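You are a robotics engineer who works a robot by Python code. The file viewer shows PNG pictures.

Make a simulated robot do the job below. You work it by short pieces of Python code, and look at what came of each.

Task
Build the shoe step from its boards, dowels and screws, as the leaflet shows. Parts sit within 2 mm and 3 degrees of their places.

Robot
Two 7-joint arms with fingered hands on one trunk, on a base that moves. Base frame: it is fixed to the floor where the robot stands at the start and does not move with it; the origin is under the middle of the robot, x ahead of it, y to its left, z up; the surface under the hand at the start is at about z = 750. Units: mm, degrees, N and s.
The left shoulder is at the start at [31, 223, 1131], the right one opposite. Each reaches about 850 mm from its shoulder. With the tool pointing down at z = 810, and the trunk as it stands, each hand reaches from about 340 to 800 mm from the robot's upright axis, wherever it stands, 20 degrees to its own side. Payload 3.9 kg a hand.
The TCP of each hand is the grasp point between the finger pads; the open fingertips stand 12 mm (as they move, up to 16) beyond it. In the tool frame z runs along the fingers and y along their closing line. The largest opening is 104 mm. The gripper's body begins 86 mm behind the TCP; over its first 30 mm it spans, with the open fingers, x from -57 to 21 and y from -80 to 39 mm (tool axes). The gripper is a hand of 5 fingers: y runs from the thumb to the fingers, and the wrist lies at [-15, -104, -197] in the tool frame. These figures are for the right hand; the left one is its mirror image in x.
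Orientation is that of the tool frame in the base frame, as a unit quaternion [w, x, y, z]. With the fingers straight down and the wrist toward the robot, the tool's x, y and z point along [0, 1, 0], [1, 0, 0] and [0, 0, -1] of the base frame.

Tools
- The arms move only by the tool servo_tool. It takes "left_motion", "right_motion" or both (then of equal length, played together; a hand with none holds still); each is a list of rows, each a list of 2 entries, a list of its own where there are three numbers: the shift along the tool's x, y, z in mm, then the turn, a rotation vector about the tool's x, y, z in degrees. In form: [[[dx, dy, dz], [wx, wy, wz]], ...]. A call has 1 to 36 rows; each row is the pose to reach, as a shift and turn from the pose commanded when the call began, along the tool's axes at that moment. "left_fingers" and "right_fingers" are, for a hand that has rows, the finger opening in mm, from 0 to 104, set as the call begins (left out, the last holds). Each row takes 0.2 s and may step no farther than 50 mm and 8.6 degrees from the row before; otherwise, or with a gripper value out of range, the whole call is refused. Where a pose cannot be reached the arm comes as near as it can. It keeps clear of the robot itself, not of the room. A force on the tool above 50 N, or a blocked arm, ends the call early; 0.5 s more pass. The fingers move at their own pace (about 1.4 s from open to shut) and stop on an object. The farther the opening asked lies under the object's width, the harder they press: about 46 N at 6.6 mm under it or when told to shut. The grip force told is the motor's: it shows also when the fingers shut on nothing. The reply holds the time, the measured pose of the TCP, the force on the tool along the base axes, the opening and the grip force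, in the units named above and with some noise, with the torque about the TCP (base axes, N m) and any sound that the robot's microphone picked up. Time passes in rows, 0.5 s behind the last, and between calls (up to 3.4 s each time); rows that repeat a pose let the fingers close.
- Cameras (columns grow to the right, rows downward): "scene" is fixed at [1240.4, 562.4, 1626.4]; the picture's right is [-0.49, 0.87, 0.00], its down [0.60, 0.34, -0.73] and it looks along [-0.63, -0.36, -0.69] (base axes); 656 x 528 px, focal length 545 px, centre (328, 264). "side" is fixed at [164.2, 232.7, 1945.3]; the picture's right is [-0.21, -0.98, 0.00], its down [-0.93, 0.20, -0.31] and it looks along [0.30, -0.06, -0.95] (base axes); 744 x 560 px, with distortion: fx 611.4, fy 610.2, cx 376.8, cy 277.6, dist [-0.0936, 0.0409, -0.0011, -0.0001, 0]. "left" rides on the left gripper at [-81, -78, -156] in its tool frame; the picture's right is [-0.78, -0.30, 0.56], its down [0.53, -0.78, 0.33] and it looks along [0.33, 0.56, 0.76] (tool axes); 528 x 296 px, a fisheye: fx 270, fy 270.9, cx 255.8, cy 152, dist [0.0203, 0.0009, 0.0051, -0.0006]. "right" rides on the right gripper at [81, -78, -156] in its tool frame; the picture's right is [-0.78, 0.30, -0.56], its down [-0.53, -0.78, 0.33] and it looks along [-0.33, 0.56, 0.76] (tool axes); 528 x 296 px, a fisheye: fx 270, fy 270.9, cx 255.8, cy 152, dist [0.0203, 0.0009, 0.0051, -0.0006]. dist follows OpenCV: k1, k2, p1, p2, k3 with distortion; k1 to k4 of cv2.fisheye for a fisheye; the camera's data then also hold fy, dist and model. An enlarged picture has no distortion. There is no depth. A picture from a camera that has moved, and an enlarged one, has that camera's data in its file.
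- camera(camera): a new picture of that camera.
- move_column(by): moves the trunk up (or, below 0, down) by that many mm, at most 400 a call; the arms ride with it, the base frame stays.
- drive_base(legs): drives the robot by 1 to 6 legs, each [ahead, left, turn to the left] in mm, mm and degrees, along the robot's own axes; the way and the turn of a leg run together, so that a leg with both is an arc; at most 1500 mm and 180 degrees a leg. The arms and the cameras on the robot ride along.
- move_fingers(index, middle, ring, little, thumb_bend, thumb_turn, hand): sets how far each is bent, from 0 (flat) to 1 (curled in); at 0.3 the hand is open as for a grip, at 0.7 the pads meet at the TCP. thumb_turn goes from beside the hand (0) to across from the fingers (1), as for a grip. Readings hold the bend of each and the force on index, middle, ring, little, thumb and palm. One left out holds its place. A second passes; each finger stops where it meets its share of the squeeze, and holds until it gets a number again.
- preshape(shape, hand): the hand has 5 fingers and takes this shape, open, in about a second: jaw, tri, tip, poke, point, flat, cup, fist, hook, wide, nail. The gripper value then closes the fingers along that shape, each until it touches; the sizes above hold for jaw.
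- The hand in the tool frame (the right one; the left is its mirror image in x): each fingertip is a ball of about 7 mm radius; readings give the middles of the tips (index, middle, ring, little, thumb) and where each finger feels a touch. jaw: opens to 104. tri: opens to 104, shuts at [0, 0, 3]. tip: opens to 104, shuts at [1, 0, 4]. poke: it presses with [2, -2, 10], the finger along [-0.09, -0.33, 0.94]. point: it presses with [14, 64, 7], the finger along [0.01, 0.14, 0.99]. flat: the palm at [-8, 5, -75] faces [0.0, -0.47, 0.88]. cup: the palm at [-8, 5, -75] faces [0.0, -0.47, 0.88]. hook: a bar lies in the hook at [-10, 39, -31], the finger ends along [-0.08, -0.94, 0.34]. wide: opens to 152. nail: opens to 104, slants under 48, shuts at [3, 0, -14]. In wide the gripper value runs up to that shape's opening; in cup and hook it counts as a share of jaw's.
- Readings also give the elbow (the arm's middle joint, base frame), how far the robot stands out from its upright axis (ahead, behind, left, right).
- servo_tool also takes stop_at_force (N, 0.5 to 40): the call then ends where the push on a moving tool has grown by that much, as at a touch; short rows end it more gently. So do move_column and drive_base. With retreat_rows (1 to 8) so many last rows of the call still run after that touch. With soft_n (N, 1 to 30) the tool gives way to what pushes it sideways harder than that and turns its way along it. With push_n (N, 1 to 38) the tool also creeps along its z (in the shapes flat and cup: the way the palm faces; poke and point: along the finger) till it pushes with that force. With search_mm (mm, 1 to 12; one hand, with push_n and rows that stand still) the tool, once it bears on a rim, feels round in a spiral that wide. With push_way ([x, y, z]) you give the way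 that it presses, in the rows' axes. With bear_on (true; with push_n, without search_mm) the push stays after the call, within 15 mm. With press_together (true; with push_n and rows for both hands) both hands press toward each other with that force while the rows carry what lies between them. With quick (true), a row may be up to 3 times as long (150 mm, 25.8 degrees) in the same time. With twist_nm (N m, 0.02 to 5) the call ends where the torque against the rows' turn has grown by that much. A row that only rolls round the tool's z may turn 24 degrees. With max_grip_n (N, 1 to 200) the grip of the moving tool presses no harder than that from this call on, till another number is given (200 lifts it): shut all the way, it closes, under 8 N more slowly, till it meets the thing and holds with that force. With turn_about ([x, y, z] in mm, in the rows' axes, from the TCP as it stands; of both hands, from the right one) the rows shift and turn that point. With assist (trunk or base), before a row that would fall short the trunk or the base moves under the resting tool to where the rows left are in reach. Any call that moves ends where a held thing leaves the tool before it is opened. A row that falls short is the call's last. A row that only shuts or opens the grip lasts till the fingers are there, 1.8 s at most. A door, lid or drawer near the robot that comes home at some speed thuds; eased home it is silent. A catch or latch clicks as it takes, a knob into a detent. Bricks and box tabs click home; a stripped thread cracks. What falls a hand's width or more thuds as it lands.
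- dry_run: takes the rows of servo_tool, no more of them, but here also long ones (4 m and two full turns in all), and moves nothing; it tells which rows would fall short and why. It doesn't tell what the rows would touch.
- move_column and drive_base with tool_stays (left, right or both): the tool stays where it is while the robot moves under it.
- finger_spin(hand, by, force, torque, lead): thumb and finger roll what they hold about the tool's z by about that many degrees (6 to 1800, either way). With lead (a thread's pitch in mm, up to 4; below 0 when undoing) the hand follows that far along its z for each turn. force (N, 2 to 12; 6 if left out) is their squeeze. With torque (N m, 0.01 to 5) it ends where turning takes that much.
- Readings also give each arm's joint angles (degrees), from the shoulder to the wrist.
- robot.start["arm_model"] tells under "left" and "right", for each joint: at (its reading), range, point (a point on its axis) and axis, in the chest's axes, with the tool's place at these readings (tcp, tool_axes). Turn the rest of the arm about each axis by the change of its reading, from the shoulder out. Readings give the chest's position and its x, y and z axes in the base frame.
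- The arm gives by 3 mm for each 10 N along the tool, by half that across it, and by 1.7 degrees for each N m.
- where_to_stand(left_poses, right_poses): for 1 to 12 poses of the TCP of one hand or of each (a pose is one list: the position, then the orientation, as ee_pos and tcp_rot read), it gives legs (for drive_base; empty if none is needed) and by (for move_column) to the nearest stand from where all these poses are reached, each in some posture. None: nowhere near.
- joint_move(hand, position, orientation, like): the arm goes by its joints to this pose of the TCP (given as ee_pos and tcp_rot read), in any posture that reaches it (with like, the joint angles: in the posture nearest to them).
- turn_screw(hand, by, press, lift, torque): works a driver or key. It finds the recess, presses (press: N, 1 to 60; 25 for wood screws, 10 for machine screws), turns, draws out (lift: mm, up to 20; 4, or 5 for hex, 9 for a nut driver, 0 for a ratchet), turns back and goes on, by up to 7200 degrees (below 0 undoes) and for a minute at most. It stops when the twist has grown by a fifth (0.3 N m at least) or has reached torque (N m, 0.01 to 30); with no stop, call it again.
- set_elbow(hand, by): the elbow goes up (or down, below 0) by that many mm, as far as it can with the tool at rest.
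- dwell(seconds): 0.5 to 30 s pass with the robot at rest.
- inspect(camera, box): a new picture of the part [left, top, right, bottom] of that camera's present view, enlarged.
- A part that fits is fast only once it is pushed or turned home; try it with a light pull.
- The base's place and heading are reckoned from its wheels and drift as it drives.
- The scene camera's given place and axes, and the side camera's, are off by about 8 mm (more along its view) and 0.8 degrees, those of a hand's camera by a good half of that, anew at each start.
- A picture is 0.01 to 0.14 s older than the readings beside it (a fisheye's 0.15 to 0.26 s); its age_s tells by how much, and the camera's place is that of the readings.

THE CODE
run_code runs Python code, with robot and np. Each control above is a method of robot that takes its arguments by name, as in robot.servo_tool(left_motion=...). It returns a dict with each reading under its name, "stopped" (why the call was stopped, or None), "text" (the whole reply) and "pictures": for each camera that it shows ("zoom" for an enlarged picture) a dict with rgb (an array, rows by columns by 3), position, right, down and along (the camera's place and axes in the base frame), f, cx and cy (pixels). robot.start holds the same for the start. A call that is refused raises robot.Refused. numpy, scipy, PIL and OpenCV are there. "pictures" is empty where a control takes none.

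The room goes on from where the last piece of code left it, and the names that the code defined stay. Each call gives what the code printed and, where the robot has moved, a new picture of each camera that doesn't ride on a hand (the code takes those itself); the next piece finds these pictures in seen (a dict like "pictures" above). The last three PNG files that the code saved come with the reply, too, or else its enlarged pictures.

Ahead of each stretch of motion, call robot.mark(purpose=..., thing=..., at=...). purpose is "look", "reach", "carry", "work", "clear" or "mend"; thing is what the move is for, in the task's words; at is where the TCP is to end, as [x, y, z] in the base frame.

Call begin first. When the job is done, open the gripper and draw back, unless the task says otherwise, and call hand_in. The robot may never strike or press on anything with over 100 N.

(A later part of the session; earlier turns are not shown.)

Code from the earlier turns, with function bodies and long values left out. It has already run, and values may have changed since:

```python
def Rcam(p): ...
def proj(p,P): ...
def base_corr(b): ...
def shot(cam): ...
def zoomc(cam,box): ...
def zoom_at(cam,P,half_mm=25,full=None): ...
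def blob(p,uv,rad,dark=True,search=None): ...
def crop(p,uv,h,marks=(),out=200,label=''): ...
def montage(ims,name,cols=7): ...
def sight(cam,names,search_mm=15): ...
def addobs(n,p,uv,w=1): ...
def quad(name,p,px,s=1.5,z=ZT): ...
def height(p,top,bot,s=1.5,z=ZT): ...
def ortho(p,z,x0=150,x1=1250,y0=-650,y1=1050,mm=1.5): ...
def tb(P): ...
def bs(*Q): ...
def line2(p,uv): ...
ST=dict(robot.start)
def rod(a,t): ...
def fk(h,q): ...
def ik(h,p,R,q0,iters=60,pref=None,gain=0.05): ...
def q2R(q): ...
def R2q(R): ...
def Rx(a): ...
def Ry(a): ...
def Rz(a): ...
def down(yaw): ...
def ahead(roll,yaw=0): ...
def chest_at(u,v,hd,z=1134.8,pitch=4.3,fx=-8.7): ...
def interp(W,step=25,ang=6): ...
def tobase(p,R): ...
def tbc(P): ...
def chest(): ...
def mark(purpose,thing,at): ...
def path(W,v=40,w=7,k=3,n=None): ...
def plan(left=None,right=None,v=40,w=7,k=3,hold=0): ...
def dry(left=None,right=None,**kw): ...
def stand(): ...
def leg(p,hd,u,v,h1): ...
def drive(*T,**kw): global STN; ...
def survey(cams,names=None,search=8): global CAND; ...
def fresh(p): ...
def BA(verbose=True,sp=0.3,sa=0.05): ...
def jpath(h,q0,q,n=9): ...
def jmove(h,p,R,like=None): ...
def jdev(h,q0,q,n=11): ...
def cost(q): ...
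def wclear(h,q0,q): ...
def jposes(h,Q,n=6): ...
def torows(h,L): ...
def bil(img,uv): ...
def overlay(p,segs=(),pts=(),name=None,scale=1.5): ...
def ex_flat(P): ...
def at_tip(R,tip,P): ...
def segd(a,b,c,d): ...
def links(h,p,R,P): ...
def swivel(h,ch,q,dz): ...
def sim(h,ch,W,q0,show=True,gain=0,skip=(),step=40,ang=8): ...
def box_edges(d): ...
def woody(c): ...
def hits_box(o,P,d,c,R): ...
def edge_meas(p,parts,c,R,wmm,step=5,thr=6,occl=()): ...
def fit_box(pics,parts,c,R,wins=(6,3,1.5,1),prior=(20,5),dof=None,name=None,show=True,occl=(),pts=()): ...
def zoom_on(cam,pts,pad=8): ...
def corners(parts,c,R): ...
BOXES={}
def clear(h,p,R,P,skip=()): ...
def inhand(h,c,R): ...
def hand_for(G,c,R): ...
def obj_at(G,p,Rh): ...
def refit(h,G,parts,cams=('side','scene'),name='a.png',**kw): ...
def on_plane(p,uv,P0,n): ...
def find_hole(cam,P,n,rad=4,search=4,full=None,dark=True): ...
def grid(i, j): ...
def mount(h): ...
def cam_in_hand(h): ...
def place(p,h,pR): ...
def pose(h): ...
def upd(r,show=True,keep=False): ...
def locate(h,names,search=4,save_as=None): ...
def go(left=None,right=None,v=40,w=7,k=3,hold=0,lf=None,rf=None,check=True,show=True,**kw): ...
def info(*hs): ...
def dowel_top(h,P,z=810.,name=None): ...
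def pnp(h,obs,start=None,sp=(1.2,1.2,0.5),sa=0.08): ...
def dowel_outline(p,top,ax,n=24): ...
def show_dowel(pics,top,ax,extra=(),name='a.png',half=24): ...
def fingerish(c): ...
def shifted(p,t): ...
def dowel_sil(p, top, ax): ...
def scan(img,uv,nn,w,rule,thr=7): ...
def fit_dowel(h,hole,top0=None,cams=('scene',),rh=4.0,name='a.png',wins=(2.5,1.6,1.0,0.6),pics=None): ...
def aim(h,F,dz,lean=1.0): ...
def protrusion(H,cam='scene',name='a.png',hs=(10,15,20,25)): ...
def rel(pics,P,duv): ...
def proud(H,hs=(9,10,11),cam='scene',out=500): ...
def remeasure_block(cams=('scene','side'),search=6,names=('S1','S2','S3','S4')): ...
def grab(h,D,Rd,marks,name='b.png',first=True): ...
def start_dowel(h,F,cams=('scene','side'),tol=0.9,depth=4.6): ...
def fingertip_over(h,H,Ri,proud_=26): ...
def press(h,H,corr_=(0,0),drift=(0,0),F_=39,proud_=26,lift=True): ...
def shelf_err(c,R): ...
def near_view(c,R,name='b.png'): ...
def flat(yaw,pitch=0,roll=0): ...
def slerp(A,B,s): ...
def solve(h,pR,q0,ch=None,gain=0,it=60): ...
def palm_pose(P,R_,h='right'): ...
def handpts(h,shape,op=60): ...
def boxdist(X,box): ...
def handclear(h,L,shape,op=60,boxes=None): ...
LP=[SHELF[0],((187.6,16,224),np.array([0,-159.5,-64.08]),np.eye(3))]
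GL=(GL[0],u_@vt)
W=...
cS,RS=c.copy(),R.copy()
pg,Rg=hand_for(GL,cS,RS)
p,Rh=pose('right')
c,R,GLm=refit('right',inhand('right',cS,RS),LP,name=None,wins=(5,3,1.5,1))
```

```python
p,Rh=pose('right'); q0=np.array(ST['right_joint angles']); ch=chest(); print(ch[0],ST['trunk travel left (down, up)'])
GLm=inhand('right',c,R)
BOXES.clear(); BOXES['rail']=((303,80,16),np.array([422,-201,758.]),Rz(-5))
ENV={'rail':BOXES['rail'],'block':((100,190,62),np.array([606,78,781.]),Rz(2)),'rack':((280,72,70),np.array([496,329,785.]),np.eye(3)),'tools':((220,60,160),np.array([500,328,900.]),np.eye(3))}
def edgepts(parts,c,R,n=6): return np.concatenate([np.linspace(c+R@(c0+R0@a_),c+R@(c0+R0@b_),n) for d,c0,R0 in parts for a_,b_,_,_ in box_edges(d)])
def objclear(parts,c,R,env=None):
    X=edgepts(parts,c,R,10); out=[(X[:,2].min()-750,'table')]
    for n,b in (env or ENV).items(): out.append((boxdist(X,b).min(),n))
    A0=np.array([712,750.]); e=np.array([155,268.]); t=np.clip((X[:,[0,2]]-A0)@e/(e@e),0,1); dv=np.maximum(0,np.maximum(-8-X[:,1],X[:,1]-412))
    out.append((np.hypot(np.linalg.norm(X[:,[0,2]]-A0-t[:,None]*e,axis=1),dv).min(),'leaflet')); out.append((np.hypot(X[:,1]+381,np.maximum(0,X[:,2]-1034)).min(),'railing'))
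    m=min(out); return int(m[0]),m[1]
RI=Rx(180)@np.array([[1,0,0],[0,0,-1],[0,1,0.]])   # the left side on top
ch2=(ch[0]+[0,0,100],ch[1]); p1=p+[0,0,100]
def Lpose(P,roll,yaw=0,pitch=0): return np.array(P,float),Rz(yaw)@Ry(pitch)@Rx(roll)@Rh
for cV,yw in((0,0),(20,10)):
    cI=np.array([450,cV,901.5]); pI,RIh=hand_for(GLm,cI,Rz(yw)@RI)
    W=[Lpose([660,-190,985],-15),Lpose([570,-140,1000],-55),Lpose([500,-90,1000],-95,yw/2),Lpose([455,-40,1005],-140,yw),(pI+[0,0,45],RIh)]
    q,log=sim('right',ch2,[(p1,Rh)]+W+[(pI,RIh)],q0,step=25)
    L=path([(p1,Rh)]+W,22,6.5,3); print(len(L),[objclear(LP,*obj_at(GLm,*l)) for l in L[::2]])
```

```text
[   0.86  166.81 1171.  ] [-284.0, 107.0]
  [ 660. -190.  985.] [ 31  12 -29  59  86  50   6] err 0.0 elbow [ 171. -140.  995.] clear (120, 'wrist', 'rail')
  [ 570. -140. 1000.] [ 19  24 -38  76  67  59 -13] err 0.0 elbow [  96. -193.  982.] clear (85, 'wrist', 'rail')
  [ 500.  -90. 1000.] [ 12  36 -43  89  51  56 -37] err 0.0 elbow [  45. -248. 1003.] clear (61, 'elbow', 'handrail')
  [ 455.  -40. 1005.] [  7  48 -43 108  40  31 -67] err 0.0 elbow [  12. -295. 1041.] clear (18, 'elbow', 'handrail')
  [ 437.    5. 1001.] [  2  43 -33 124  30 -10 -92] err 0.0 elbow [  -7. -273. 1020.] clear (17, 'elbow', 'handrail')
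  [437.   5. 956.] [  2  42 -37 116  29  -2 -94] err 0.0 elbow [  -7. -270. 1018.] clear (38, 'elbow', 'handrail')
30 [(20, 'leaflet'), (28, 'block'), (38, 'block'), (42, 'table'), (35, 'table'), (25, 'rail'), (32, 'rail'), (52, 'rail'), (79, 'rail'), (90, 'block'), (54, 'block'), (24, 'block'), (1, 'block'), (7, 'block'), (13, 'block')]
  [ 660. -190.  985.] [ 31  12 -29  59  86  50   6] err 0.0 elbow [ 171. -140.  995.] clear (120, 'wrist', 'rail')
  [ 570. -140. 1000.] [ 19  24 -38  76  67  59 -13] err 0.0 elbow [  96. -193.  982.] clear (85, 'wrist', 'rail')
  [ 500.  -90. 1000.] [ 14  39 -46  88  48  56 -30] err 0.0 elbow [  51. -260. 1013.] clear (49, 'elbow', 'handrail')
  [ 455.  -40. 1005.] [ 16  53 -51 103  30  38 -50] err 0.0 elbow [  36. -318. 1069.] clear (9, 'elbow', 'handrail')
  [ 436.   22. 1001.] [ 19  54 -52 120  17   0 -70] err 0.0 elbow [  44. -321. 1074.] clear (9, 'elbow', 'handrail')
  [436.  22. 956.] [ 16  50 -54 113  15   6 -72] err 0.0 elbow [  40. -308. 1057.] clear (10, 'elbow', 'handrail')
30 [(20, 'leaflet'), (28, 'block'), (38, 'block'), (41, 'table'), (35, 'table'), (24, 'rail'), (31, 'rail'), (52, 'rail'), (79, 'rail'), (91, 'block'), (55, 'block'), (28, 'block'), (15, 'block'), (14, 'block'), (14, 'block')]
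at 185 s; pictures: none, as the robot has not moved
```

```python
def flipW(cI,yw=0):
    pI,RIh=hand_for(GLm,cI,Rz(yw)@RI)
    return [Lpose([660,-190,985],-15),Lpose([570,-140,1000],-55),Lpose([490,-95,1000],-95,yw/2),Lpose([435,-50,1005],-140,yw),(pI+[0,0,45],RIh)],pI,RIh
for dz,de,yw,dv in((100,-15,0,0),(40,0,0,0),(100,0,-10,0),(100,0,0,80),(100,0,10,80)):
    ch2=(ch[0]+[0,dv,dz],ch[1]); p1=p+[0,dv*0,100]
    q1=solve('right',(p1,Rh),q0,ch2)[0] if dz!=100 or dv else q0
    if de: q1=swivel('right',ch2,q1,de)
    W,pI,RIh=flipW(np.array([425,0,901.5]),yw); print(dz,de,yw,dv,q1.round(0))
    q,log=sim('right',ch2,[(p1,Rh)]+W+[(pI,RIh)],q1,step=25)
print('left')
ql=np.array(ST['left_joint angles'])
for dv in(0,80):
  for yaw in(0,-40,-70):
    ch2=(ch[0]+[0,dv,100],ch[1])
    W=[(np.array([497,329,1120.]),down(0)),(np.array([497,329,950.]),down(0)),(np.array([497,329,1050.]),down(0)),(np.array([607,124,1000.]),down(yaw)),(np.array([590,124,1290.]),down(yaw)),(np.array([425,0,1290.]),down(yaw)),(np.array([425,0,1230.]),down(yaw))]
    print(dv,yaw); q,log=sim('left',ch2,W,ql,skip=('drv',))
```

```text
100 -15 0 0 [ 37.   4. -16.  46.  81.  42.  16.]
  [ 660. -190.  985.] [ 29   7 -19  59  76  45   7] err 0.0 elbow [ 167. -115.  986.] clear (120, 'wrist', 'rail')
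  [ 570. -140. 1000.] [ 16  18 -28  76  56  53  -9] err 0.0 elbow [  85. -165.  967.] clear (85, 'wrist', 'rail')
  [ 490.  -95. 1000.] [  5  32 -32  90  39  51 -30] err 0.0 elbow [  18. -225.  986.] clear (74, 'wrist', 'rail')
  [ 435.  -50. 1005.] [ -3  45 -31 110  25  29 -55] err 0.0 elbow [ -25. -281. 1029.] clear (30, 'elbow', 'handrail')
  [ 412.    5. 1001.] [ -2  46 -34 127  11  -9 -74] err 0.0 elbow [ -24. -284. 1032.] clear (25, 'elbow', 'handrail')
  [412.   5. 956.] [ -4  43 -36 120   9  -2 -76] err 0.0 elbow [ -30. -272. 1022.] clear (32, 'elbow', 'handrail')
40 0 0 0 [ 36.   8. -20.  61. 101.  43.  -2.]
  [ 660. -190.  985.] [ 30  12 -24  71  94  46  -9] err 0.0 elbow [ 164. -143.  932.] clear (116, 'fore', 'rail')
  [ 570. -140. 1000.] [ 18  26 -33  88  73  51 -23] err 0.0 elbow [  89. -204.  925.] clear (85, 'wrist', 'rail')
  [ 490.  -95. 1000.] [ 10  41 -38 102  57  48 -43] err 0.0 elbow [  29. -269.  957.] clear (50, 'elbow', 'handrail')
  [ 435.  -50. 1005.] [  2  54 -35 120  49  25 -72] err 0.0 elbow [  -9. -317. 1007.] clear (-8, 'elbow', 'handrail')
  [ 412.    5. 1001.] [ -4  41 -22 136  36 -23 -97] err 0.0 elbow [ -27. -263.  955.] clear (-6, 'elbow', 'handrail')
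  [412.   5. 956.] [  -5   42  -27  130   36  -14 -101] err 0.0 elbow [ -36. -266.  958.] clear (53, 'elbow', 'handrail')
100 0 -10 0 [ 38.   8. -26.  46.  91.  46.  16.]
  [ 660. -190.  985.] [ 31  12 -29  59  86  50   6] err 0.0 elbow [ 171. -140.  995.] clear (120, 'wrist', 'rail')
  [ 570. -140. 1000.] [ 19  24 -38  76  67  59 -13] err 0.0 elbow [  96. -193.  982.] clear (85, 'wrist', 'rail')
  [ 490.  -95. 1000.] [  9  35 -41  92  53  56 -43] err 0.0 elbow [  31. -240.  996.] clear (70, 'elbow', 'handrail')
  [ 435.  -50. 1005.] [ -4  42 -34 114  49  28 -85] err 0.0 elbow [ -30. -267. 1018.] clear (41, 'elbow', 'handrail')
  [ 413.    7. 1001.] [ -15   19  -18  130   33  -22 -117] err 0.0 elbow [ -80. -152.  967.] clear (49, 'elbow', 'handrail')
  [413.   7. 956.] [ -15   23  -22  122   36  -12 -120] err 0.0 elbow [ -81. -169.  973.] clear (115, 'cam', 'table')
100 0 0 80 [ 42.  14. -27.  39.  90.  40.  25.]
  [ 660. -190.  985.] [ 34  19 -28  54  86  46  14] err 0.0 elbow [ 172. -100. 1011.] clear (120, 'wrist', 'rail')
  [ 570. -140. 1000.] [ 21  31 -36  71  67  58  -3] err 0.0 elbow [  93. -150. 1001.] clear (85, 'wrist', 'rail')
  [ 490.  -95. 1000.] [ 11  45 -40  85  50  60 -25] err 0.0 elbow [  31. -205. 1032.] clear (74, 'wrist', 'rail')
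  [ 435.  -50. 1005.] [  3  60 -39 104  38  43 -55] err 0.0 elbow [ -10. -257. 1096.] clear (75, 'elbow', 'handrail')
  [ 412.    5. 1001.] [ -5  61 -29 123  34   6 -86] err 0.0 elbow [ -32. -258. 1101.] clear (75, 'elbow', 'handrail')
  [412.   5. 956.] [ -3  58 -36 116  31  12 -87] err 0.0 elbow [ -27. -250. 1086.] clear (77, 'elbow', 'handrail')
100 0 10 80 [ 42.  14. -27.  39.  90.  40.  25.]
  [ 660. -190.  985.] [ 34  19 -28  54  86  46  14] err 0.0 elbow [ 172. -100. 1011.] clear (120, 'wrist', 'rail')
  [ 570. -140. 1000.] [ 21  31 -36  71  67  58  -3] err 0.0 elbow [  93. -150. 1001.] clear (85, 'wrist', 'rail')
  [ 490.  -95. 1000.] [ 13  47 -43  83  47  62 -18] err 0.0 elbow [  37. -214. 1041.] clear (71, 'wrist', 'rail')
  [ 435.  -50. 1005.] [ 11  63 -46  98  28  50 -40] err 0.0 elbow [  10. -267. 1111.] clear (74, 'elbow', 'handrail')
  [ 411.    2. 1001.] [ 10  70 -45 118  17  18 -63] err 0.0 elbow [  -1. -284. 1146.] clear (77, 'elbow', 'handrail')
  [411.   2. 956.] [  9  65 -48 111  14  22 -65] err 0.0 elbow [   1. -272. 1120.] clear (77, 'elbow', 'handrail')
left
0 0
  [497. 329. 950.] [ 39  50 -49 121  28 -84  62] err 0.0 elbow [ 243.  603. 1099.] clear (78, 'hand', 'sdrv')
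  [ 497.  329. 1050.] [ 50  50 -44 125  40 -97  60] err 0.0 elbow [ 275.  598. 1131.] clear (103, 'hand', 'sdrv')
  [ 607.  124. 1000.] [ 63  12 -59  82  24 -89  60] err 0.0 elbow [ 361.  395. 1119.] clear (115, 'elbow', 'sdrv')
  [ 590.  124. 1290.] [  95    6  -49   73   41 -112   52] err 0.0 elbow [ 396.  356. 1296.] clear (127, 'elbow', 'sdrv')
  [ 425.    0. 1290.] [ 113   -5  -71   84   70 -112   89] err 0.0 elbow [ 364.  297. 1386.] clear (294, 'elbow', 'sdrv')
  [ 425.    0. 1230.] [ 107   -3  -75   90   66 -109   94] err 0.0 elbow [ 377.  303. 1353.] clear (334, 'elbow', 'sdrv')
0 -40
  [497. 329. 950.] [ 39  50 -49 121  28 -84  62] err 0.0 elbow [ 243.  603. 1099.] clear (78, 'hand', 'sdrv')
  [ 497.  329. 1050.] [ 50  50 -44 125  40 -97  60] err 0.0 elbow [ 275.  598. 1131.] clear (103, 'hand', 'sdrv')
  [ 607.  124. 1000.] [ 63  20 -56  81  48 -70  17] err 0.0 elbow [ 360.  438. 1125.] clear (138, 'elbow', 'sdrv')
  [ 590.  124. 1290.] [ 94  13 -47  73  62 -97  17] err 0.0 elbow [ 397.  397. 1290.] clear (150, 'elbow', 'sdrv')
  [ 425.    0. 1290.] [  95   -2  -51   91   60 -107   47] err 0.0 elbow [ 389.  312. 1297.] clear (268, 'elbow', 'sdrv')
  [ 425.    0. 1230.] [  88    0  -55   98   56 -104   49] err 0.0 elbow [ 392.  325. 1254.] clear (233, 'elbow', 'sdrv')
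0 -70
  [497. 329. 950.] [ 39  50 -49 121  28 -84  62] err 0.0 elbow [ 243.  603. 1099.] clear (78, 'hand', 'sdrv')
  [ 497.  329. 1050.] [ 50  50 -44 125  40 -97  60] err 0.0 elbow [ 275.  598. 1131.] clear (103, 'hand', 'sdrv')
  [ 607.  124. 1000.] [ 66  18 -55  69  72 -69 -25] err 0.0 elbow [ 368.  431. 1140.] clear (146, 'elbow', 'sdrv')
  [ 590.  124. 1290.] [ 96  13 -48  60  81 -93 -16] err 0.0 elbow [ 396.  397. 1305.] clear (160, 'elbow', 'sdrv')
  [ 425.    0. 1290.] [ 96   3 -52  86  78 -93  18] err 0.0 elbow [ 394.  341. 1299.] clear (275, 'elbow', 'sdrv')
  [ 425.    0. 1230.] [ 88   6 -55  93  74 -90  19] err 0.0 elbow [ 397.  354. 1257.] clear (237, 'elbow', 'sdrv')
80 0
  [497. 329. 950.] [ 48  38 -60 117  24 -91  69] err 0.0 elbow [ 292.  624. 1088.] clear (78, 'hand', 'sdrv')
  [ 497.  329. 1050.] [  58   37  -54  121   35 -104   67] err 0.0 elbow [ 324.  613. 1125.] clear (103, 'hand', 'sdrv')
  [ 607.  124. 1000.] [ 68   0 -64  68  24 -86  64] err 0.0 elbow [ 367.  405. 1143.] clear (139, 'elbow', 'sdrv')
  [ 590.  124. 1290.] [  99   -7  -51   58   37 -107   53] err 0.0 elbow [ 380.  365. 1316.] clear (152, 'elbow', 'sdrv')
  [ 425.    0. 1290.] [ 112  -20  -68   63   61 -110   82] err 0.0 elbow [ 332.  296. 1375.] clear (294, 'elbow', 'sdrv')
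  [ 425.    0. 1230.] [ 105  -18  -73   71   58 -109   87] err 0.0 elbow [ 348.  304. 1340.] clear (324, 'elbow', 'sdrv')
80 -40
  [497. 329. 950.] [ 48  38 -60 117  24 -91  69] err 0.0 elbow [ 292.  624. 1088.] clear (78, 'hand', 'sdrv')
  [ 497.  329. 1050.] [  58   37  -54  121   35 -104   67] err 0.0 elbow [ 324.  613. 1125.] clear (103, 'hand', 'sdrv')
  [ 607.  124. 1000.] [ 68   8 -62  70  46 -67  21] err 0.0 elbow [ 373.  452. 1144.] clear (158, 'elbow', 'sdrv')
  [ 590.  124. 1290.] [ 98   2 -51  61  60 -92  19] err 0.0 elbow [ 391.  415. 1313.] clear (172, 'elbow', 'sdrv')
  [ 425.    0. 1290.] [ 100  -13  -55   75   57 -100   45] err 0.0 elbow [ 366.  331. 1319.] clear (293, 'elbow', 'sdrv')
  [ 425.    0. 1230.] [ 92 -11 -60  81  54 -97  48] err 0.0 elbow [ 375.  342. 1278.] clear (258, 'elbow', 'sdrv')
80 -70
  [497. 329. 950.] [ 48  38 -60 117  24 -91  69] err 0.0 elbow [ 292.  624. 1088.] clear (78, 'hand', 'sdrv')
  [ 497.  329. 1050.] [  58   37  -54  121   35 -104   67] err 0.0 elbow [ 324.  613. 1125.] clear (103, 'hand', 'sdrv')
  [ 607.  124. 1000.] [ 71   7 -60  58  71 -65 -22] err 0.0 elbow [ 378.  445. 1159.] clear (162, 'hand', 'sdrv')
  [ 590.  124. 1290.] [101   1 -52  47  80 -88 -17] err 0.0 elbow [ 389.  412. 1328.] clear (182, 'elbow', 'sdrv')
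  [ 425.    0. 1290.] [100  -8 -56  71  76 -88  15] err 0.0 elbow [ 376.  356. 1322.] clear (301, 'elbow', 'sdrv')
  [ 425.    0. 1230.] [ 93  -6 -60  78  72 -84  18] err 0.0 elbow [ 384.  368. 1282.] clear (263, 'elbow', 'sdrv')
at 185 s; pictures: none, as the robot has not moved
```

```python
cI=np.array([425,5,901.5]); pI,RIh=hand_for(GLm,cI,RI)
mark('carry','shelf board with the left side, turned over for the screw',pI)
r=upd(robot.move_column(by=100)); info()
c,R,GL2=refit('right',GLm,LP,name='a.png',wins=(16,10,6,3,1.5,1))
```

```text
t=187.1  {'right_touch': [[6.5, 3.6, 4.0], [-12.5, 2.0, 3.3], [-26.7, 0.4, 1.4], [-42.1, -2.4, -12.3], [0.1, -13.3, 2.3]]}
left p [ 492.8  324.8 1120.3] read-p [0. 0. 0.] dR [0. 0. 0.] F [ 0.2  0.7 -0.3] M [0.01 0.01 0.  ] gap 58.0 grip 0.1 ff [0.0, 0.1, 0.0, 0.1, 0.1, 0.0] q [53, 41, -32, 123, 42, -112, 52] elb [ 297.  559. 1129.]
right p [ 693.8 -204.8  961.8] read-p [0. 0. 0.] dR [0. 0. 0.] F [ -0.3   0.2 -10.6] M [-0.34  0.15  0.  ] gap 0.8 grip 46.3 ff [22.4, 12.7, 8.1, 2.9, 46.6, 0.5] q [37, -2, -2, 40, 61, 37, 24] elb [ 209.  -75. 1020.]
fit c [ 711.77 -196.96 1014.18] axes [[0.9986, -0.0312, -0.0425], [0.044, 0.0506, 0.9978], [-0.029, -0.9982, 0.0519]] n/med [(404, 0.11), (407, 0.15)]
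in hand [52.9  0.2 18. ] moved [-1.5 -3.4  4.7] turned [-0.82 -2.86 -2.6 ]
at 187 s; pictures: scene, side, a.png
```

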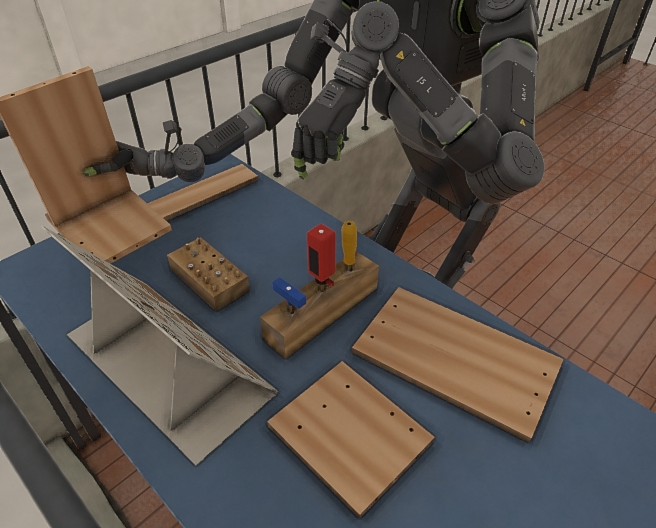

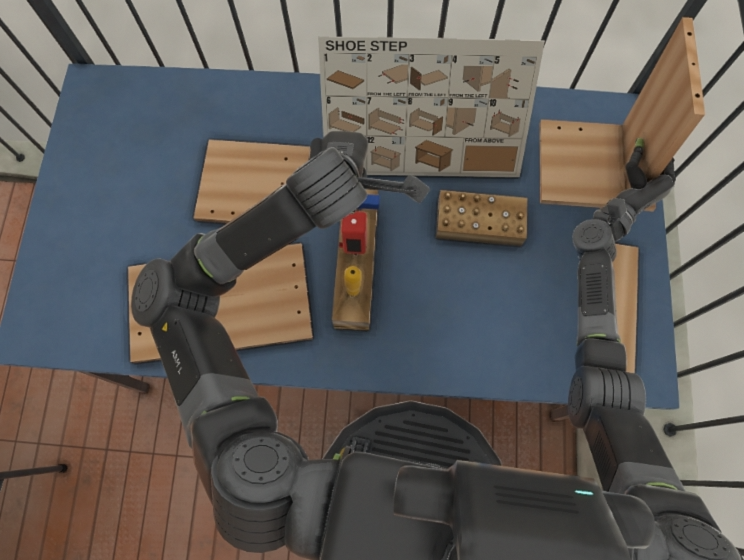

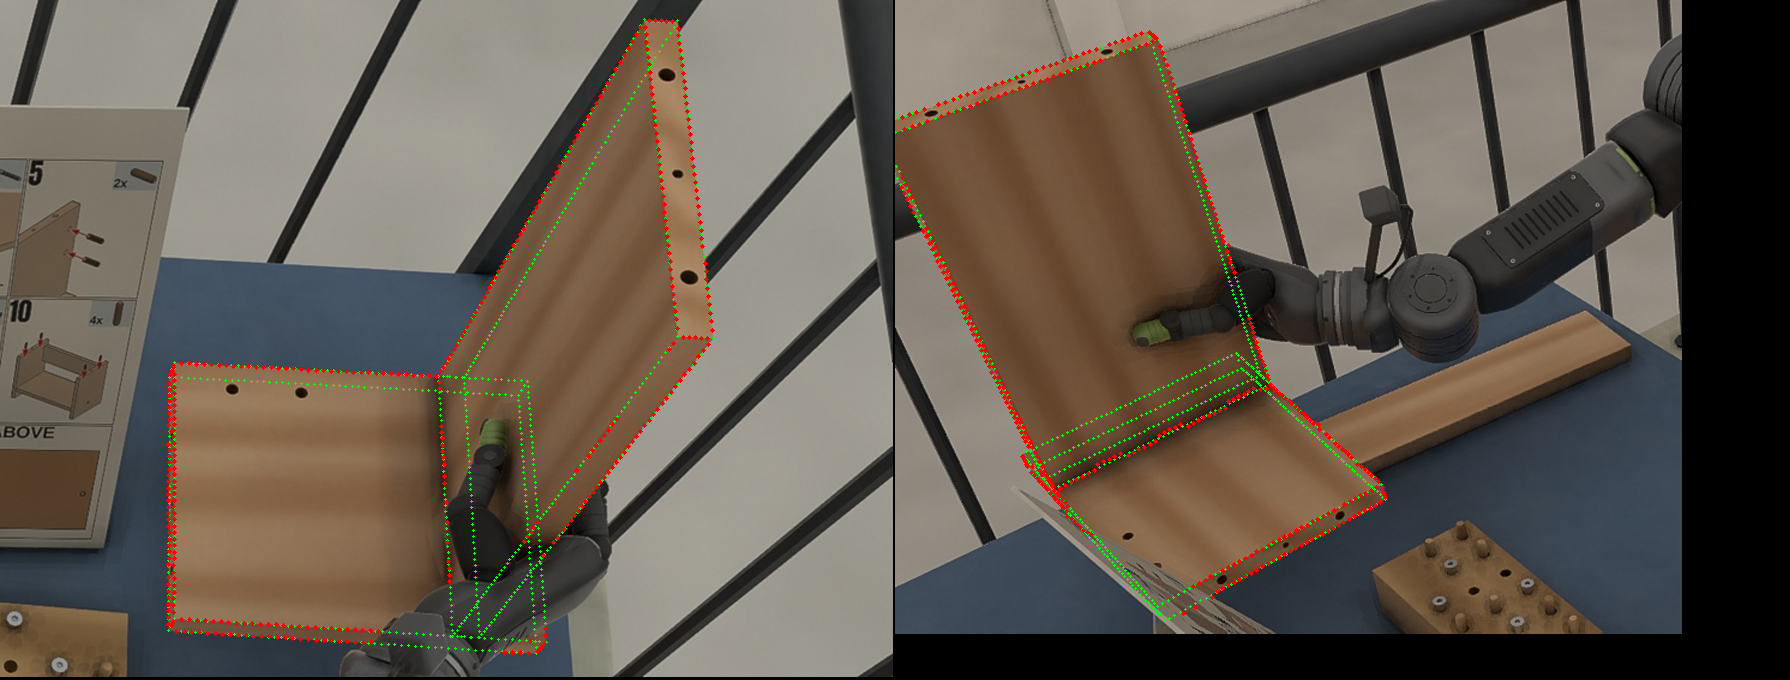

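```python
q=zoom_on('scene',[c+R@[x,-159.5,-176.08] for x in(-93.8,93.8)],pad=10)
P0=c+R@[0,-159.5,-176.08]; nrm=R[:,2]; ims=[]; EH=[]
for x in(-55,-8,44):
    X=c+R@[x,-159.5,-176.08]; z=zoom_at('scene',bs(X),20); k=z['f']/((bs(X)-z['position'])@Rcam(z))[2]; b=blob(z,proj(z,bs(X))[0],3*k,True,9*k)
    Y=R.T@(on_plane(z,[b[0]],P0,nrm)[0]-c); EH.append(Y); print(Y.round(2),b[1]/k,b[2]); ims.append(crop(z,b[0],14*k,[(b[0],(255,0,0))],250))
montage(ims,'a.png')
p,Rh=pose('right'); q0=np.array(ST['right_joint angles']); ch=chest()
for yw in(0,-8):
    W,pI,RIh=flipW(np.array([425,5,901.5]),yw)
    q,log=sim('right',ch,[(p,Rh)]+W+[(pI,RIh)],q0,step=25)
    L=path([(p,Rh)]+W,22,6.5,3); print(len(L),[objclear(LP,*obj_at(GL2,*l)) for l in L[::2]])
    dry(right=W,v=22,w=6.5)
```

```text
[ -55.01 -159.64 -176.08] 3.376052672675452 82.13399
[  -8.15 -159.66 -176.08] 2.2667339680862932 56.945644
[  44.73 -159.6  -176.08] 3.4999352138962876 78.44078
  [ 660. -190.  985.] [28  0 -4 54 56 38 15] err 0.0 elbow [168. -78. 991.] clear (119, 'wrist', 'rail')
  [ 570. -140. 1000.] [ 12   9 -14  72  37  46   1] err 0.0 elbow [  77. -118.  958.] clear (84, 'wrist', 'rail')
  [ 490.  -95. 1000.] [  0  22 -19  88  20  45 -16] err 0.0 elbow [   1. -177.  965.] clear (74, 'wrist', 'rail')
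  [ 435.  -50. 1005.] [ -8  37 -22 108   1  26 -34] err 0.0 elbow [ -46. -245. 1005.] clear (64, 'elbow', 'handrail')
  [ 412.   10. 1001.] [  2  48 -41 125 -14  -9 -46] err 0.0 elbow [ -11. -294. 1043.] clear (20, 'elbow', 'handrail')
  [412.  10. 956.] [ -3  43 -38 118 -18  -2 -48] err 0.0 elbow [ -27. -271. 1023.] clear (28, 'elbow', 'handrail')
30 [(26, 'leaflet'), (29, 'block'), (42, 'block'), (36, 'table'), (33, 'table'), (22, 'rail'), (33, 'rail'), (54, 'rail'), (83, 'rail'), (85, 'block'), (51, 'block'), (24, 'block'), (12, 'block'), (19, 'block'), (26, 'block')]
dry 30 rows: ['every row is in reach']
  [ 660. -190.  985.] [28  0 -4 54 56 38 15] err 0.0 elbow [168. -78. 991.] clear (119, 'wrist', 'rail')
  [ 570. -140. 1000.] [ 12   9 -14  72  37  46   1] err 0.0 elbow [  77. -118.  958.] clear (84, 'wrist', 'rail')
  [ 490.  -95. 1000.] [ -1  19 -17  89  20  44 -20] err 0.0 elbow [  -3. -160.  959.] clear (77, 'wrist', 'rail')
  [ 435.  -50. 1005.] [-12  29 -18 111   2  20 -42] err 0.0 elbow [ -63. -207.  985.] clear (88, 'wrist', 'rail')
  [ 412.   11. 1001.] [ -5  38 -35 127 -13 -17 -57] err 0.0 elbow [ -34. -249. 1005.] clear (61, 'elbow', 'handrail')
  [412.  11. 956.] [ -9  34 -33 120 -16  -9 -58] err 0.0 elbow [ -50. -228.  994.] clear (71, 'elbow', 'handrail')
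30 [(26, 'leaflet'), (29, 'block'), (42, 'block'), (36, 'table'), (33, 'table'), (22, 'rail'), (34, 'rail'), (55, 'rail'), (83, 'rail'), (83, 'block'), (50, 'block'), (24, 'block'), (5, 'block'), (15, 'block'), (27, 'block')]
dry 30 rows: ['every row is in reach']
at 187 s; pictures: scene, side, a.png
```

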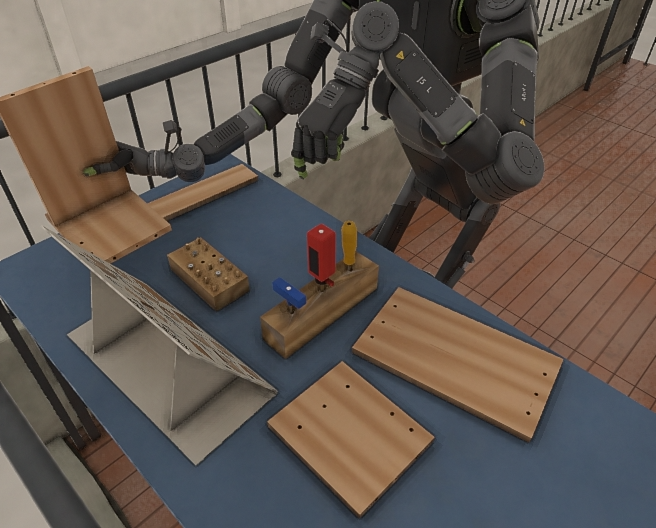

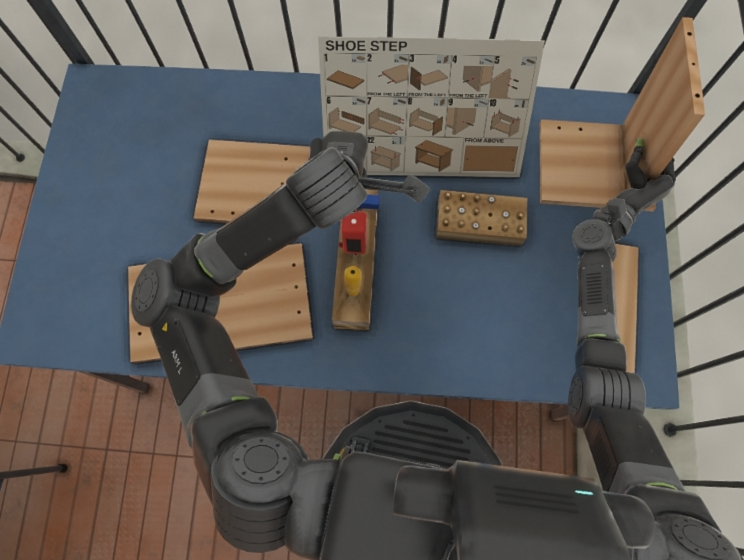

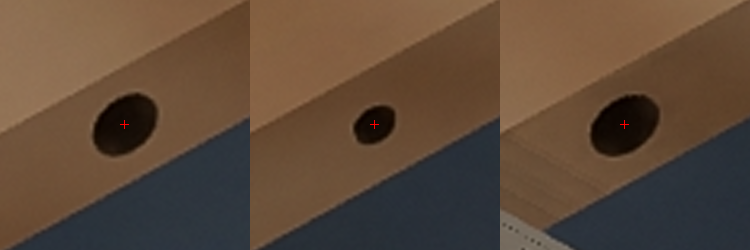

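```python
go(right=[(np.array([545,-185,990.]),Rx(-6)@Rh)],v=25,w=6)
s0,h0=stand(); r=drive((s0[0]+5,s0[1]+80,h0)); info()
p,Rh2=pose('right'); q0=np.array(ST['right_joint angles']); ch=chest()
c,R,GL2=refit('right',GL2,LP,name=None,wins=(16,10,6,3,1.5,1))
cI=np.array([418,10,901.5]); pI,RIh=hand_for(GL2,cI,RI)
W=[Lpose([510,-90,1005],-45),Lpose([460,-65,1010],-95),Lpose([415,-35,1020],-140),(pI+[0,0,50],RIh)]
q,log=sim('right',ch,[(p,Rh2)]+W+[(pI,RIh)],q0,step=25)
L=path([(p,Rh2)]+W,22,6.5,3); print(len(L),[objclear(LP,*obj_at(GL2,*l)) for l in L[::2]])
dry(right=W,v=22,w=6.5)
```

```text
t=190.0  {'right_touch': [[6.0, 3.4, 4.0], [-12.0, 2.2, 3.9], [-26.7, -0.1, 1.2], [-42.4, -1.6, -12.1], [0.0, -12.9, 2.3]]}
right p [ 545. -185.  990.] read-p [0.8 0.7 2.7] dR [ 0.3 -0.  -0.2] F [  0.9   0.2 -10.8] M [-0.3   0.12  0.  ] gap 0.8 grip 46.6 ff [21.8, 12.5, 7.9, 2.7, 46.6, 1.0] q [7, 10, -15, 90, 92, 44, -8] elb [  49. -115.  951.]
t=191.5  {'right_touch': [[5.7, 3.1, 4.8], [-12.3, 2.5, 3.6], [-27.6, 0.0, 0.3], [-43.2, -1.3, -11.3], [-0.7, -12.9, 1.4]]}
legs [[-5.8, 79.9, 0.0]] stand (array([ 24.47, 243.41]), np.float64(-8.015108267382221))
left p [ 499.5  404.6 1120.6] read-p [0. 0. 0.] dR [0. 0. 0.] F [-0.4 -0.   0. ] M [-0.01 -0.    0.  ] gap 58.0 grip 0.0 ff [0.1, 0.1, 0.0, 0.1, 0.0, 0.0] q [53, 41, -32, 123, 42, -112, 52] elb [ 303.  636. 1128.]
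right p [ 550.  -105.2  993. ] read-p [0. 0. 0.] dR [0. 0. 0.] F [  0.3  -0.1 -11.7] M [-0.3   0.12 -0.03] gap 0.7 grip 46.2 ff [21.7, 13.0, 6.7, 3.5, 46.8, 1.5] q [7, 10, -15, 90, 92, 44, -8] elb [ 51. -34. 951.]
fit c [ 567.44  -90.18 1044.66] axes [[0.9979, -0.0497, -0.0406], [0.0484, 0.1674, 0.9847], [-0.0421, -0.9846, 0.1695]] n/med [(304, 0.12), (510, 0.14)]
in hand [53.8 -1.9 17.4] moved [ 0.9 -2.  -0.7] turned [-0.23 -0.18 -1.1 ]
  [ 510.  -90. 1005.] [  4  23 -24  88  65  52  -8] err 0.0 elbow [  23. -102.  968.] clear (104, 'wrist', 'table')
  [ 460.  -65. 1010.] [ -1  40 -29  93  42  53 -25] err 0.0 elbow [ -12. -179. 1012.] clear (92, 'wrist', 'rail')
  [ 415.  -35. 1020.] [ -9  56 -26 110  29  36 -49] err 0.0 elbow [ -47. -239. 1079.] clear (84, 'elbow', 'handrail')
  [ 403.   17. 1006.] [ -9  57 -26 126  18   1 -67] err 0.0 elbow [ -46. -244. 1086.] clear (82, 'elbow', 'handrail')
  [403.  17. 956.] [ -9  54 -31 117  15   7 -70] err 0.0 elbow [ -47. -230. 1068.] clear (85, 'elbow', 'handrail')
29 [(29, 'block'), (7, 'block'), (0, 'block'), (22, 'block'), (40, 'table'), (44, 'rail'), (49, 'rail'), (73, 'rail'), (106, 'rail'), (84, 'block'), (56, 'block'), (37, 'block'), (33, 'block'), (41, 'block'), (46, 'block')]
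dry 29 rows: ['every row is in reach']
at 191 s; pictures: scene, side, 875_zoom.png, 877_zoom.png
```

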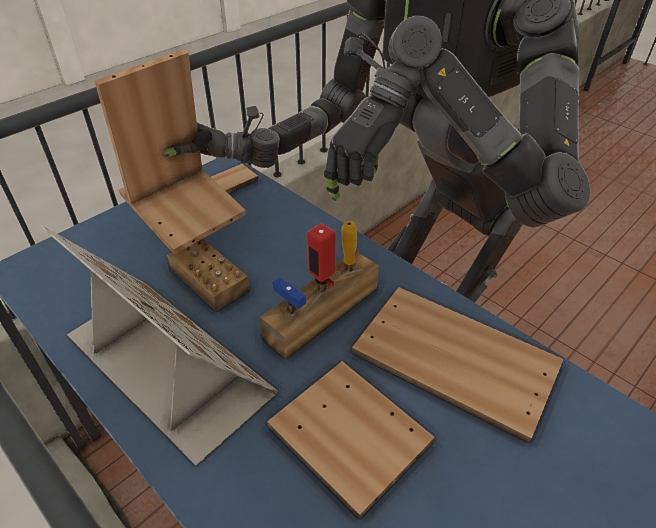

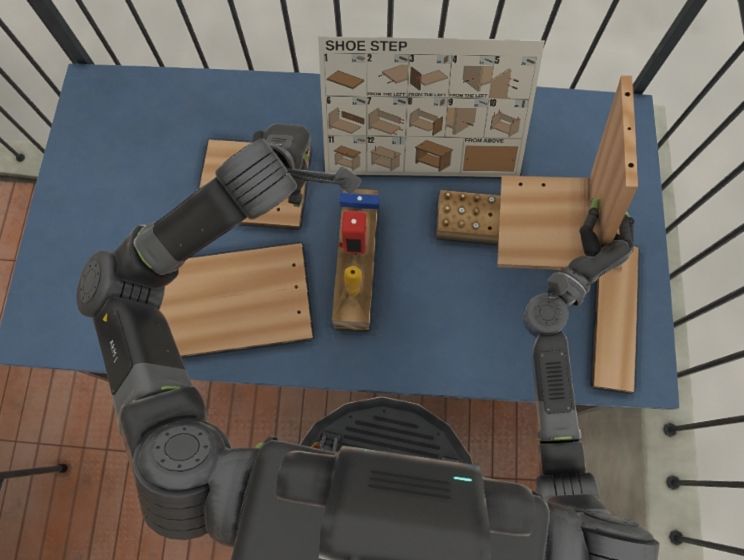

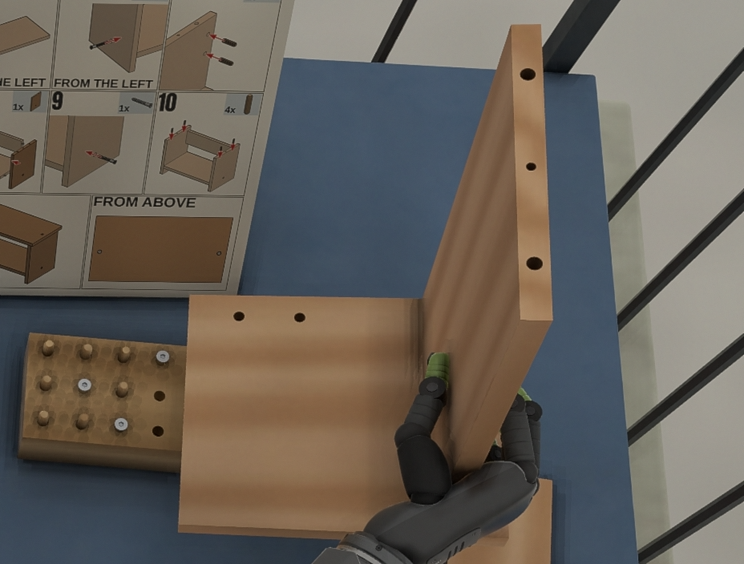

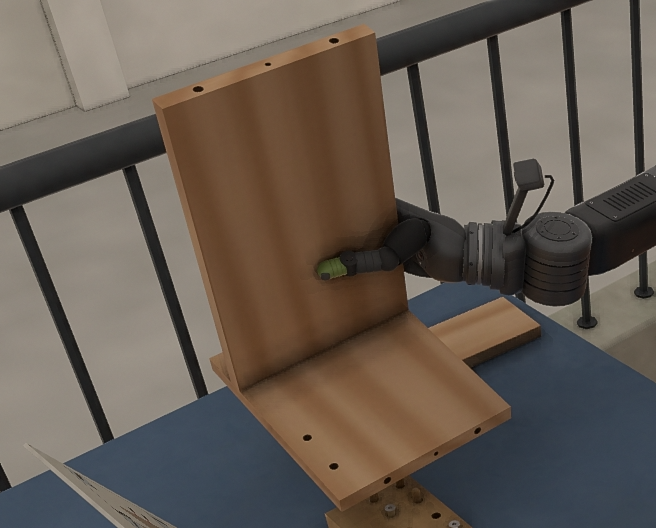

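```python
W=[Lpose([500,-105,1035],-22),Lpose([462,-90,1035],-55),Lpose([440,-65,1025],-95),Lpose([410,-35,1022],-140),(pI+[0,0,50],RIh)]
L=path([(p,Rh2)]+W,22,6.5,3); cl=[objclear(LP,*obj_at(GL2,*l)) for l in L]; print(len(L),cl[::2]); assert min(cl)[0]>22
q,log=sim('right',ch,[(p,Rh2)]+W,q0,step=25)
go(right=W,v=22,w=6.5,hold=1)
c,R,GL3=refit('right',GL2,LP,name='a.png',wins=(30,20,10,6,3,1.5,1),prior=(30,15))
```

```text
29 [(33, 'block'), (35, 'block'), (26, 'block'), (33, 'block'), (64, 'block'), (63, 'rail'), (66, 'rail'), (86, 'rail'), (114, 'rail'), (95, 'block'), (64, 'block'), (42, 'block'), (36, 'block'), (42, 'block'), (46, 'block')]
  [ 500. -105. 1035.] [ -1  17 -16 102  86  45 -15] err 0.0 elbow [  5. -71. 956.] clear (150, 'wrist', 'table')
  [ 462.  -90. 1035.] [ -5  30 -22 100  63  51 -15] err 0.0 elbow [ -24. -131.  982.] clear (126, 'wrist', 'table')
  [ 440.  -65. 1025.] [ -5  42 -26  99  43  52 -27] err 0.0 elbow [ -33. -185. 1019.] clear (111, 'wrist', 'rail')
  [ 410.  -35. 1022.] [-11  56 -24 111  28  36 -49] err 0.0 elbow [ -53. -238. 1080.] clear (85, 'elbow', 'handrail')
  [ 403.   17. 1006.] [ -9  57 -26 126  17   1 -66] err 0.0 elbow [ -46. -244. 1086.] clear (82, 'elbow', 'handrail')
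t=198.6  {'right_touch': [[7.8, 8.3, 5.2], [-7.6, -4.0, 2.9], None, None, [10.4, -10.0, 1.3]]}
right p [ 403.5   16.8 1005.7] read-p [-1.5  0.7  0.6] dR [ 0.   0.1 -0. ] F [ -0.9   0.3 -11.1] M [0.38 0.13 0.02] gap 0.1 grip 45.6 ff [34.7, 3.9, 0.0, 0.0, 49.0, 6.8] q [-9, 57, -26, 126, 17, 0, -66] elb [ -48. -242. 1083.]
fit c [413.29  48.45 947.65] axes [[0.9952, -0.0217, -0.095], [-0.0719, 0.4932, -0.8669], [0.0657, 0.8696, 0.4893]] n/med [(236, 0.28), (176, 0.89)]
in hand [54.6 36.7 12. ] moved [ 0.8 38.6 -5.4] turned [ 0.66  5.74 29.46]
at 199 s; pictures: scene, side, a.png
```

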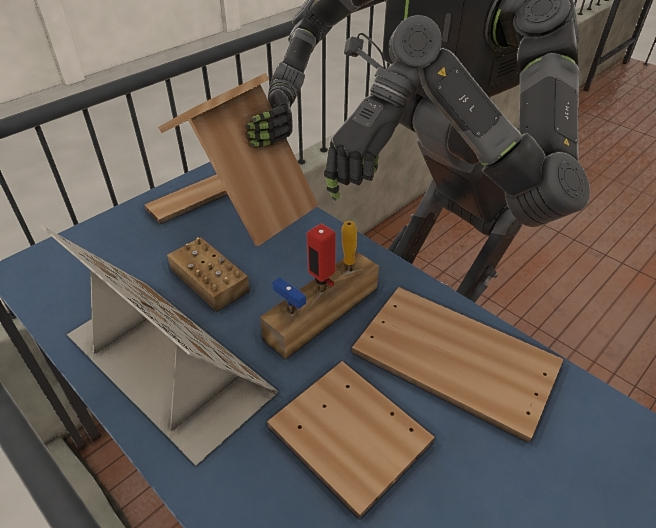

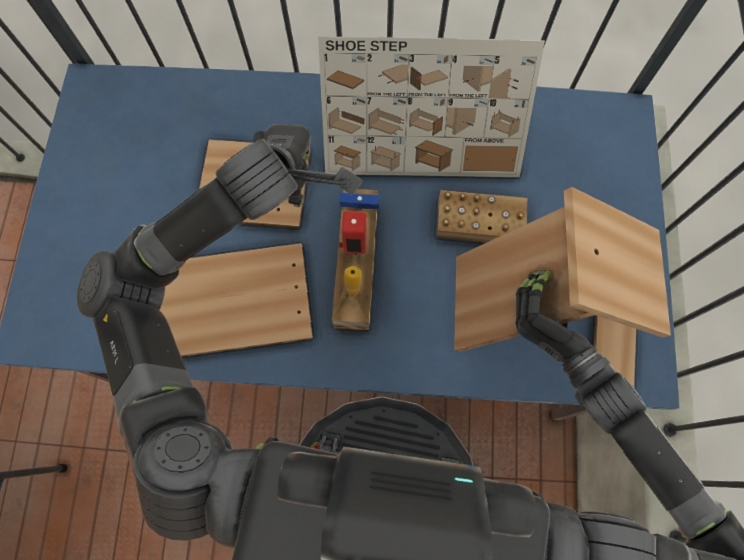

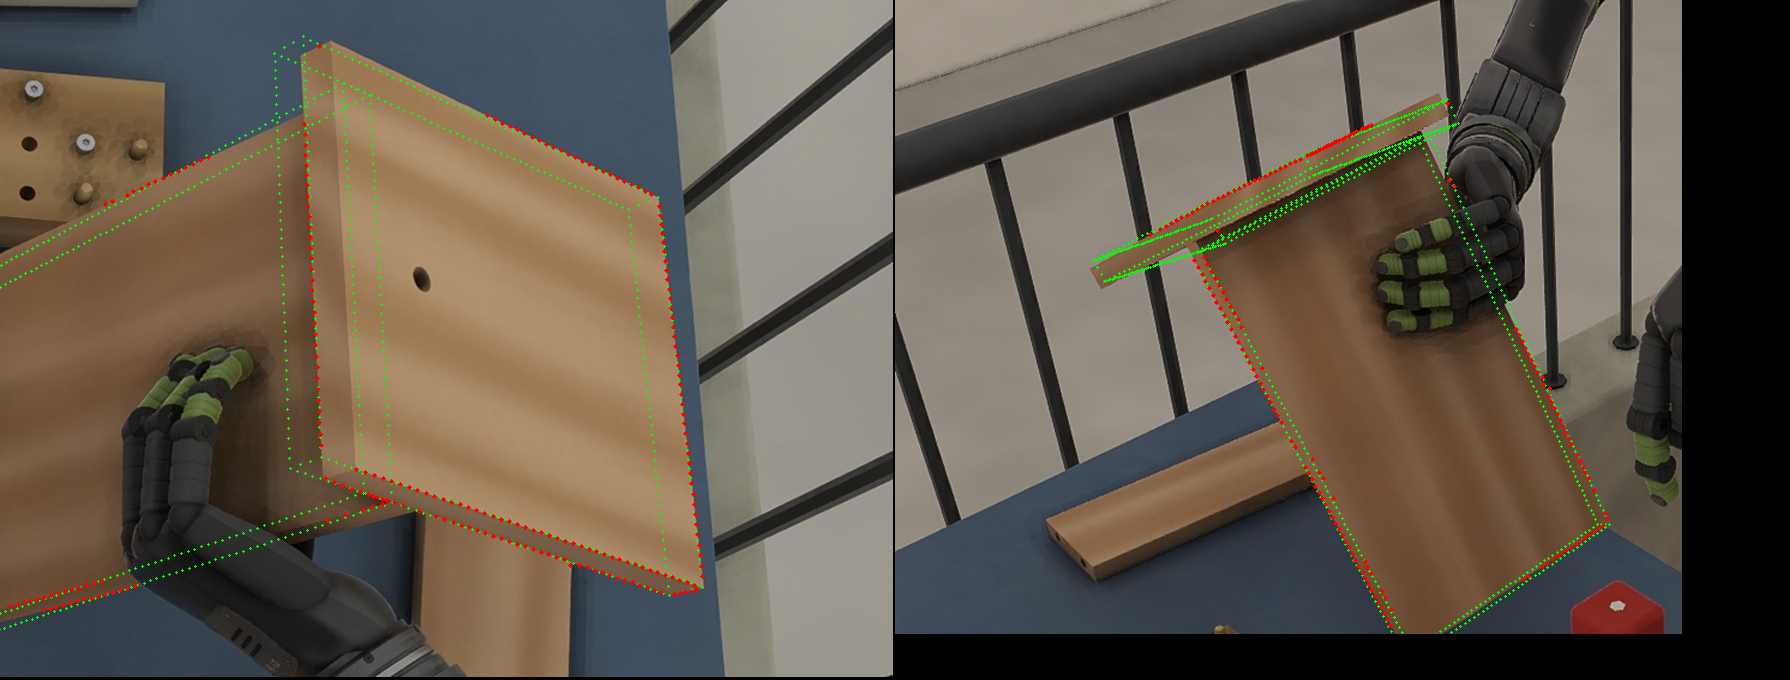

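```python
c,R,GL3=refit('right',GL3,LP,name='a.png',wins=(12,8,5,3,1.5,1),prior=(30,15))
X=corners([LP[0]],c,R); print(np.unique(np.array([c+R@[x,151.5,z] for x in(-93.8,93.8) for z in(-8,8)]).round(1),axis=0))
print(ST['right_fingertips'])
```

```text
fit c [414.2   46.25 951.78] axes [[0.9978, -0.0036, -0.0662], [-0.0537, 0.5415, -0.839], [0.0388, 0.8407, 0.5401]] n/med [(453, 0.08), (178, 0.26)]
in hand [50.7 34.2 12.8] moved [-4.  -2.5  0.8] turned [-0.8  -1.7   3.29]
[[312.2 121.9 826.6]
 [312.8 135.3 835.2]
 [499.4 121.2 814.1]
 [500.  134.7 822.8]]
[[5.4, 10.4, 5.4], [-11.1, -0.1, 1.8], [-26.0, -6.0, -4.0], [-42.5, 1.2, -13.6], [13.3, -13.1, 1.2]]
at 199 s; pictures: a.png
```

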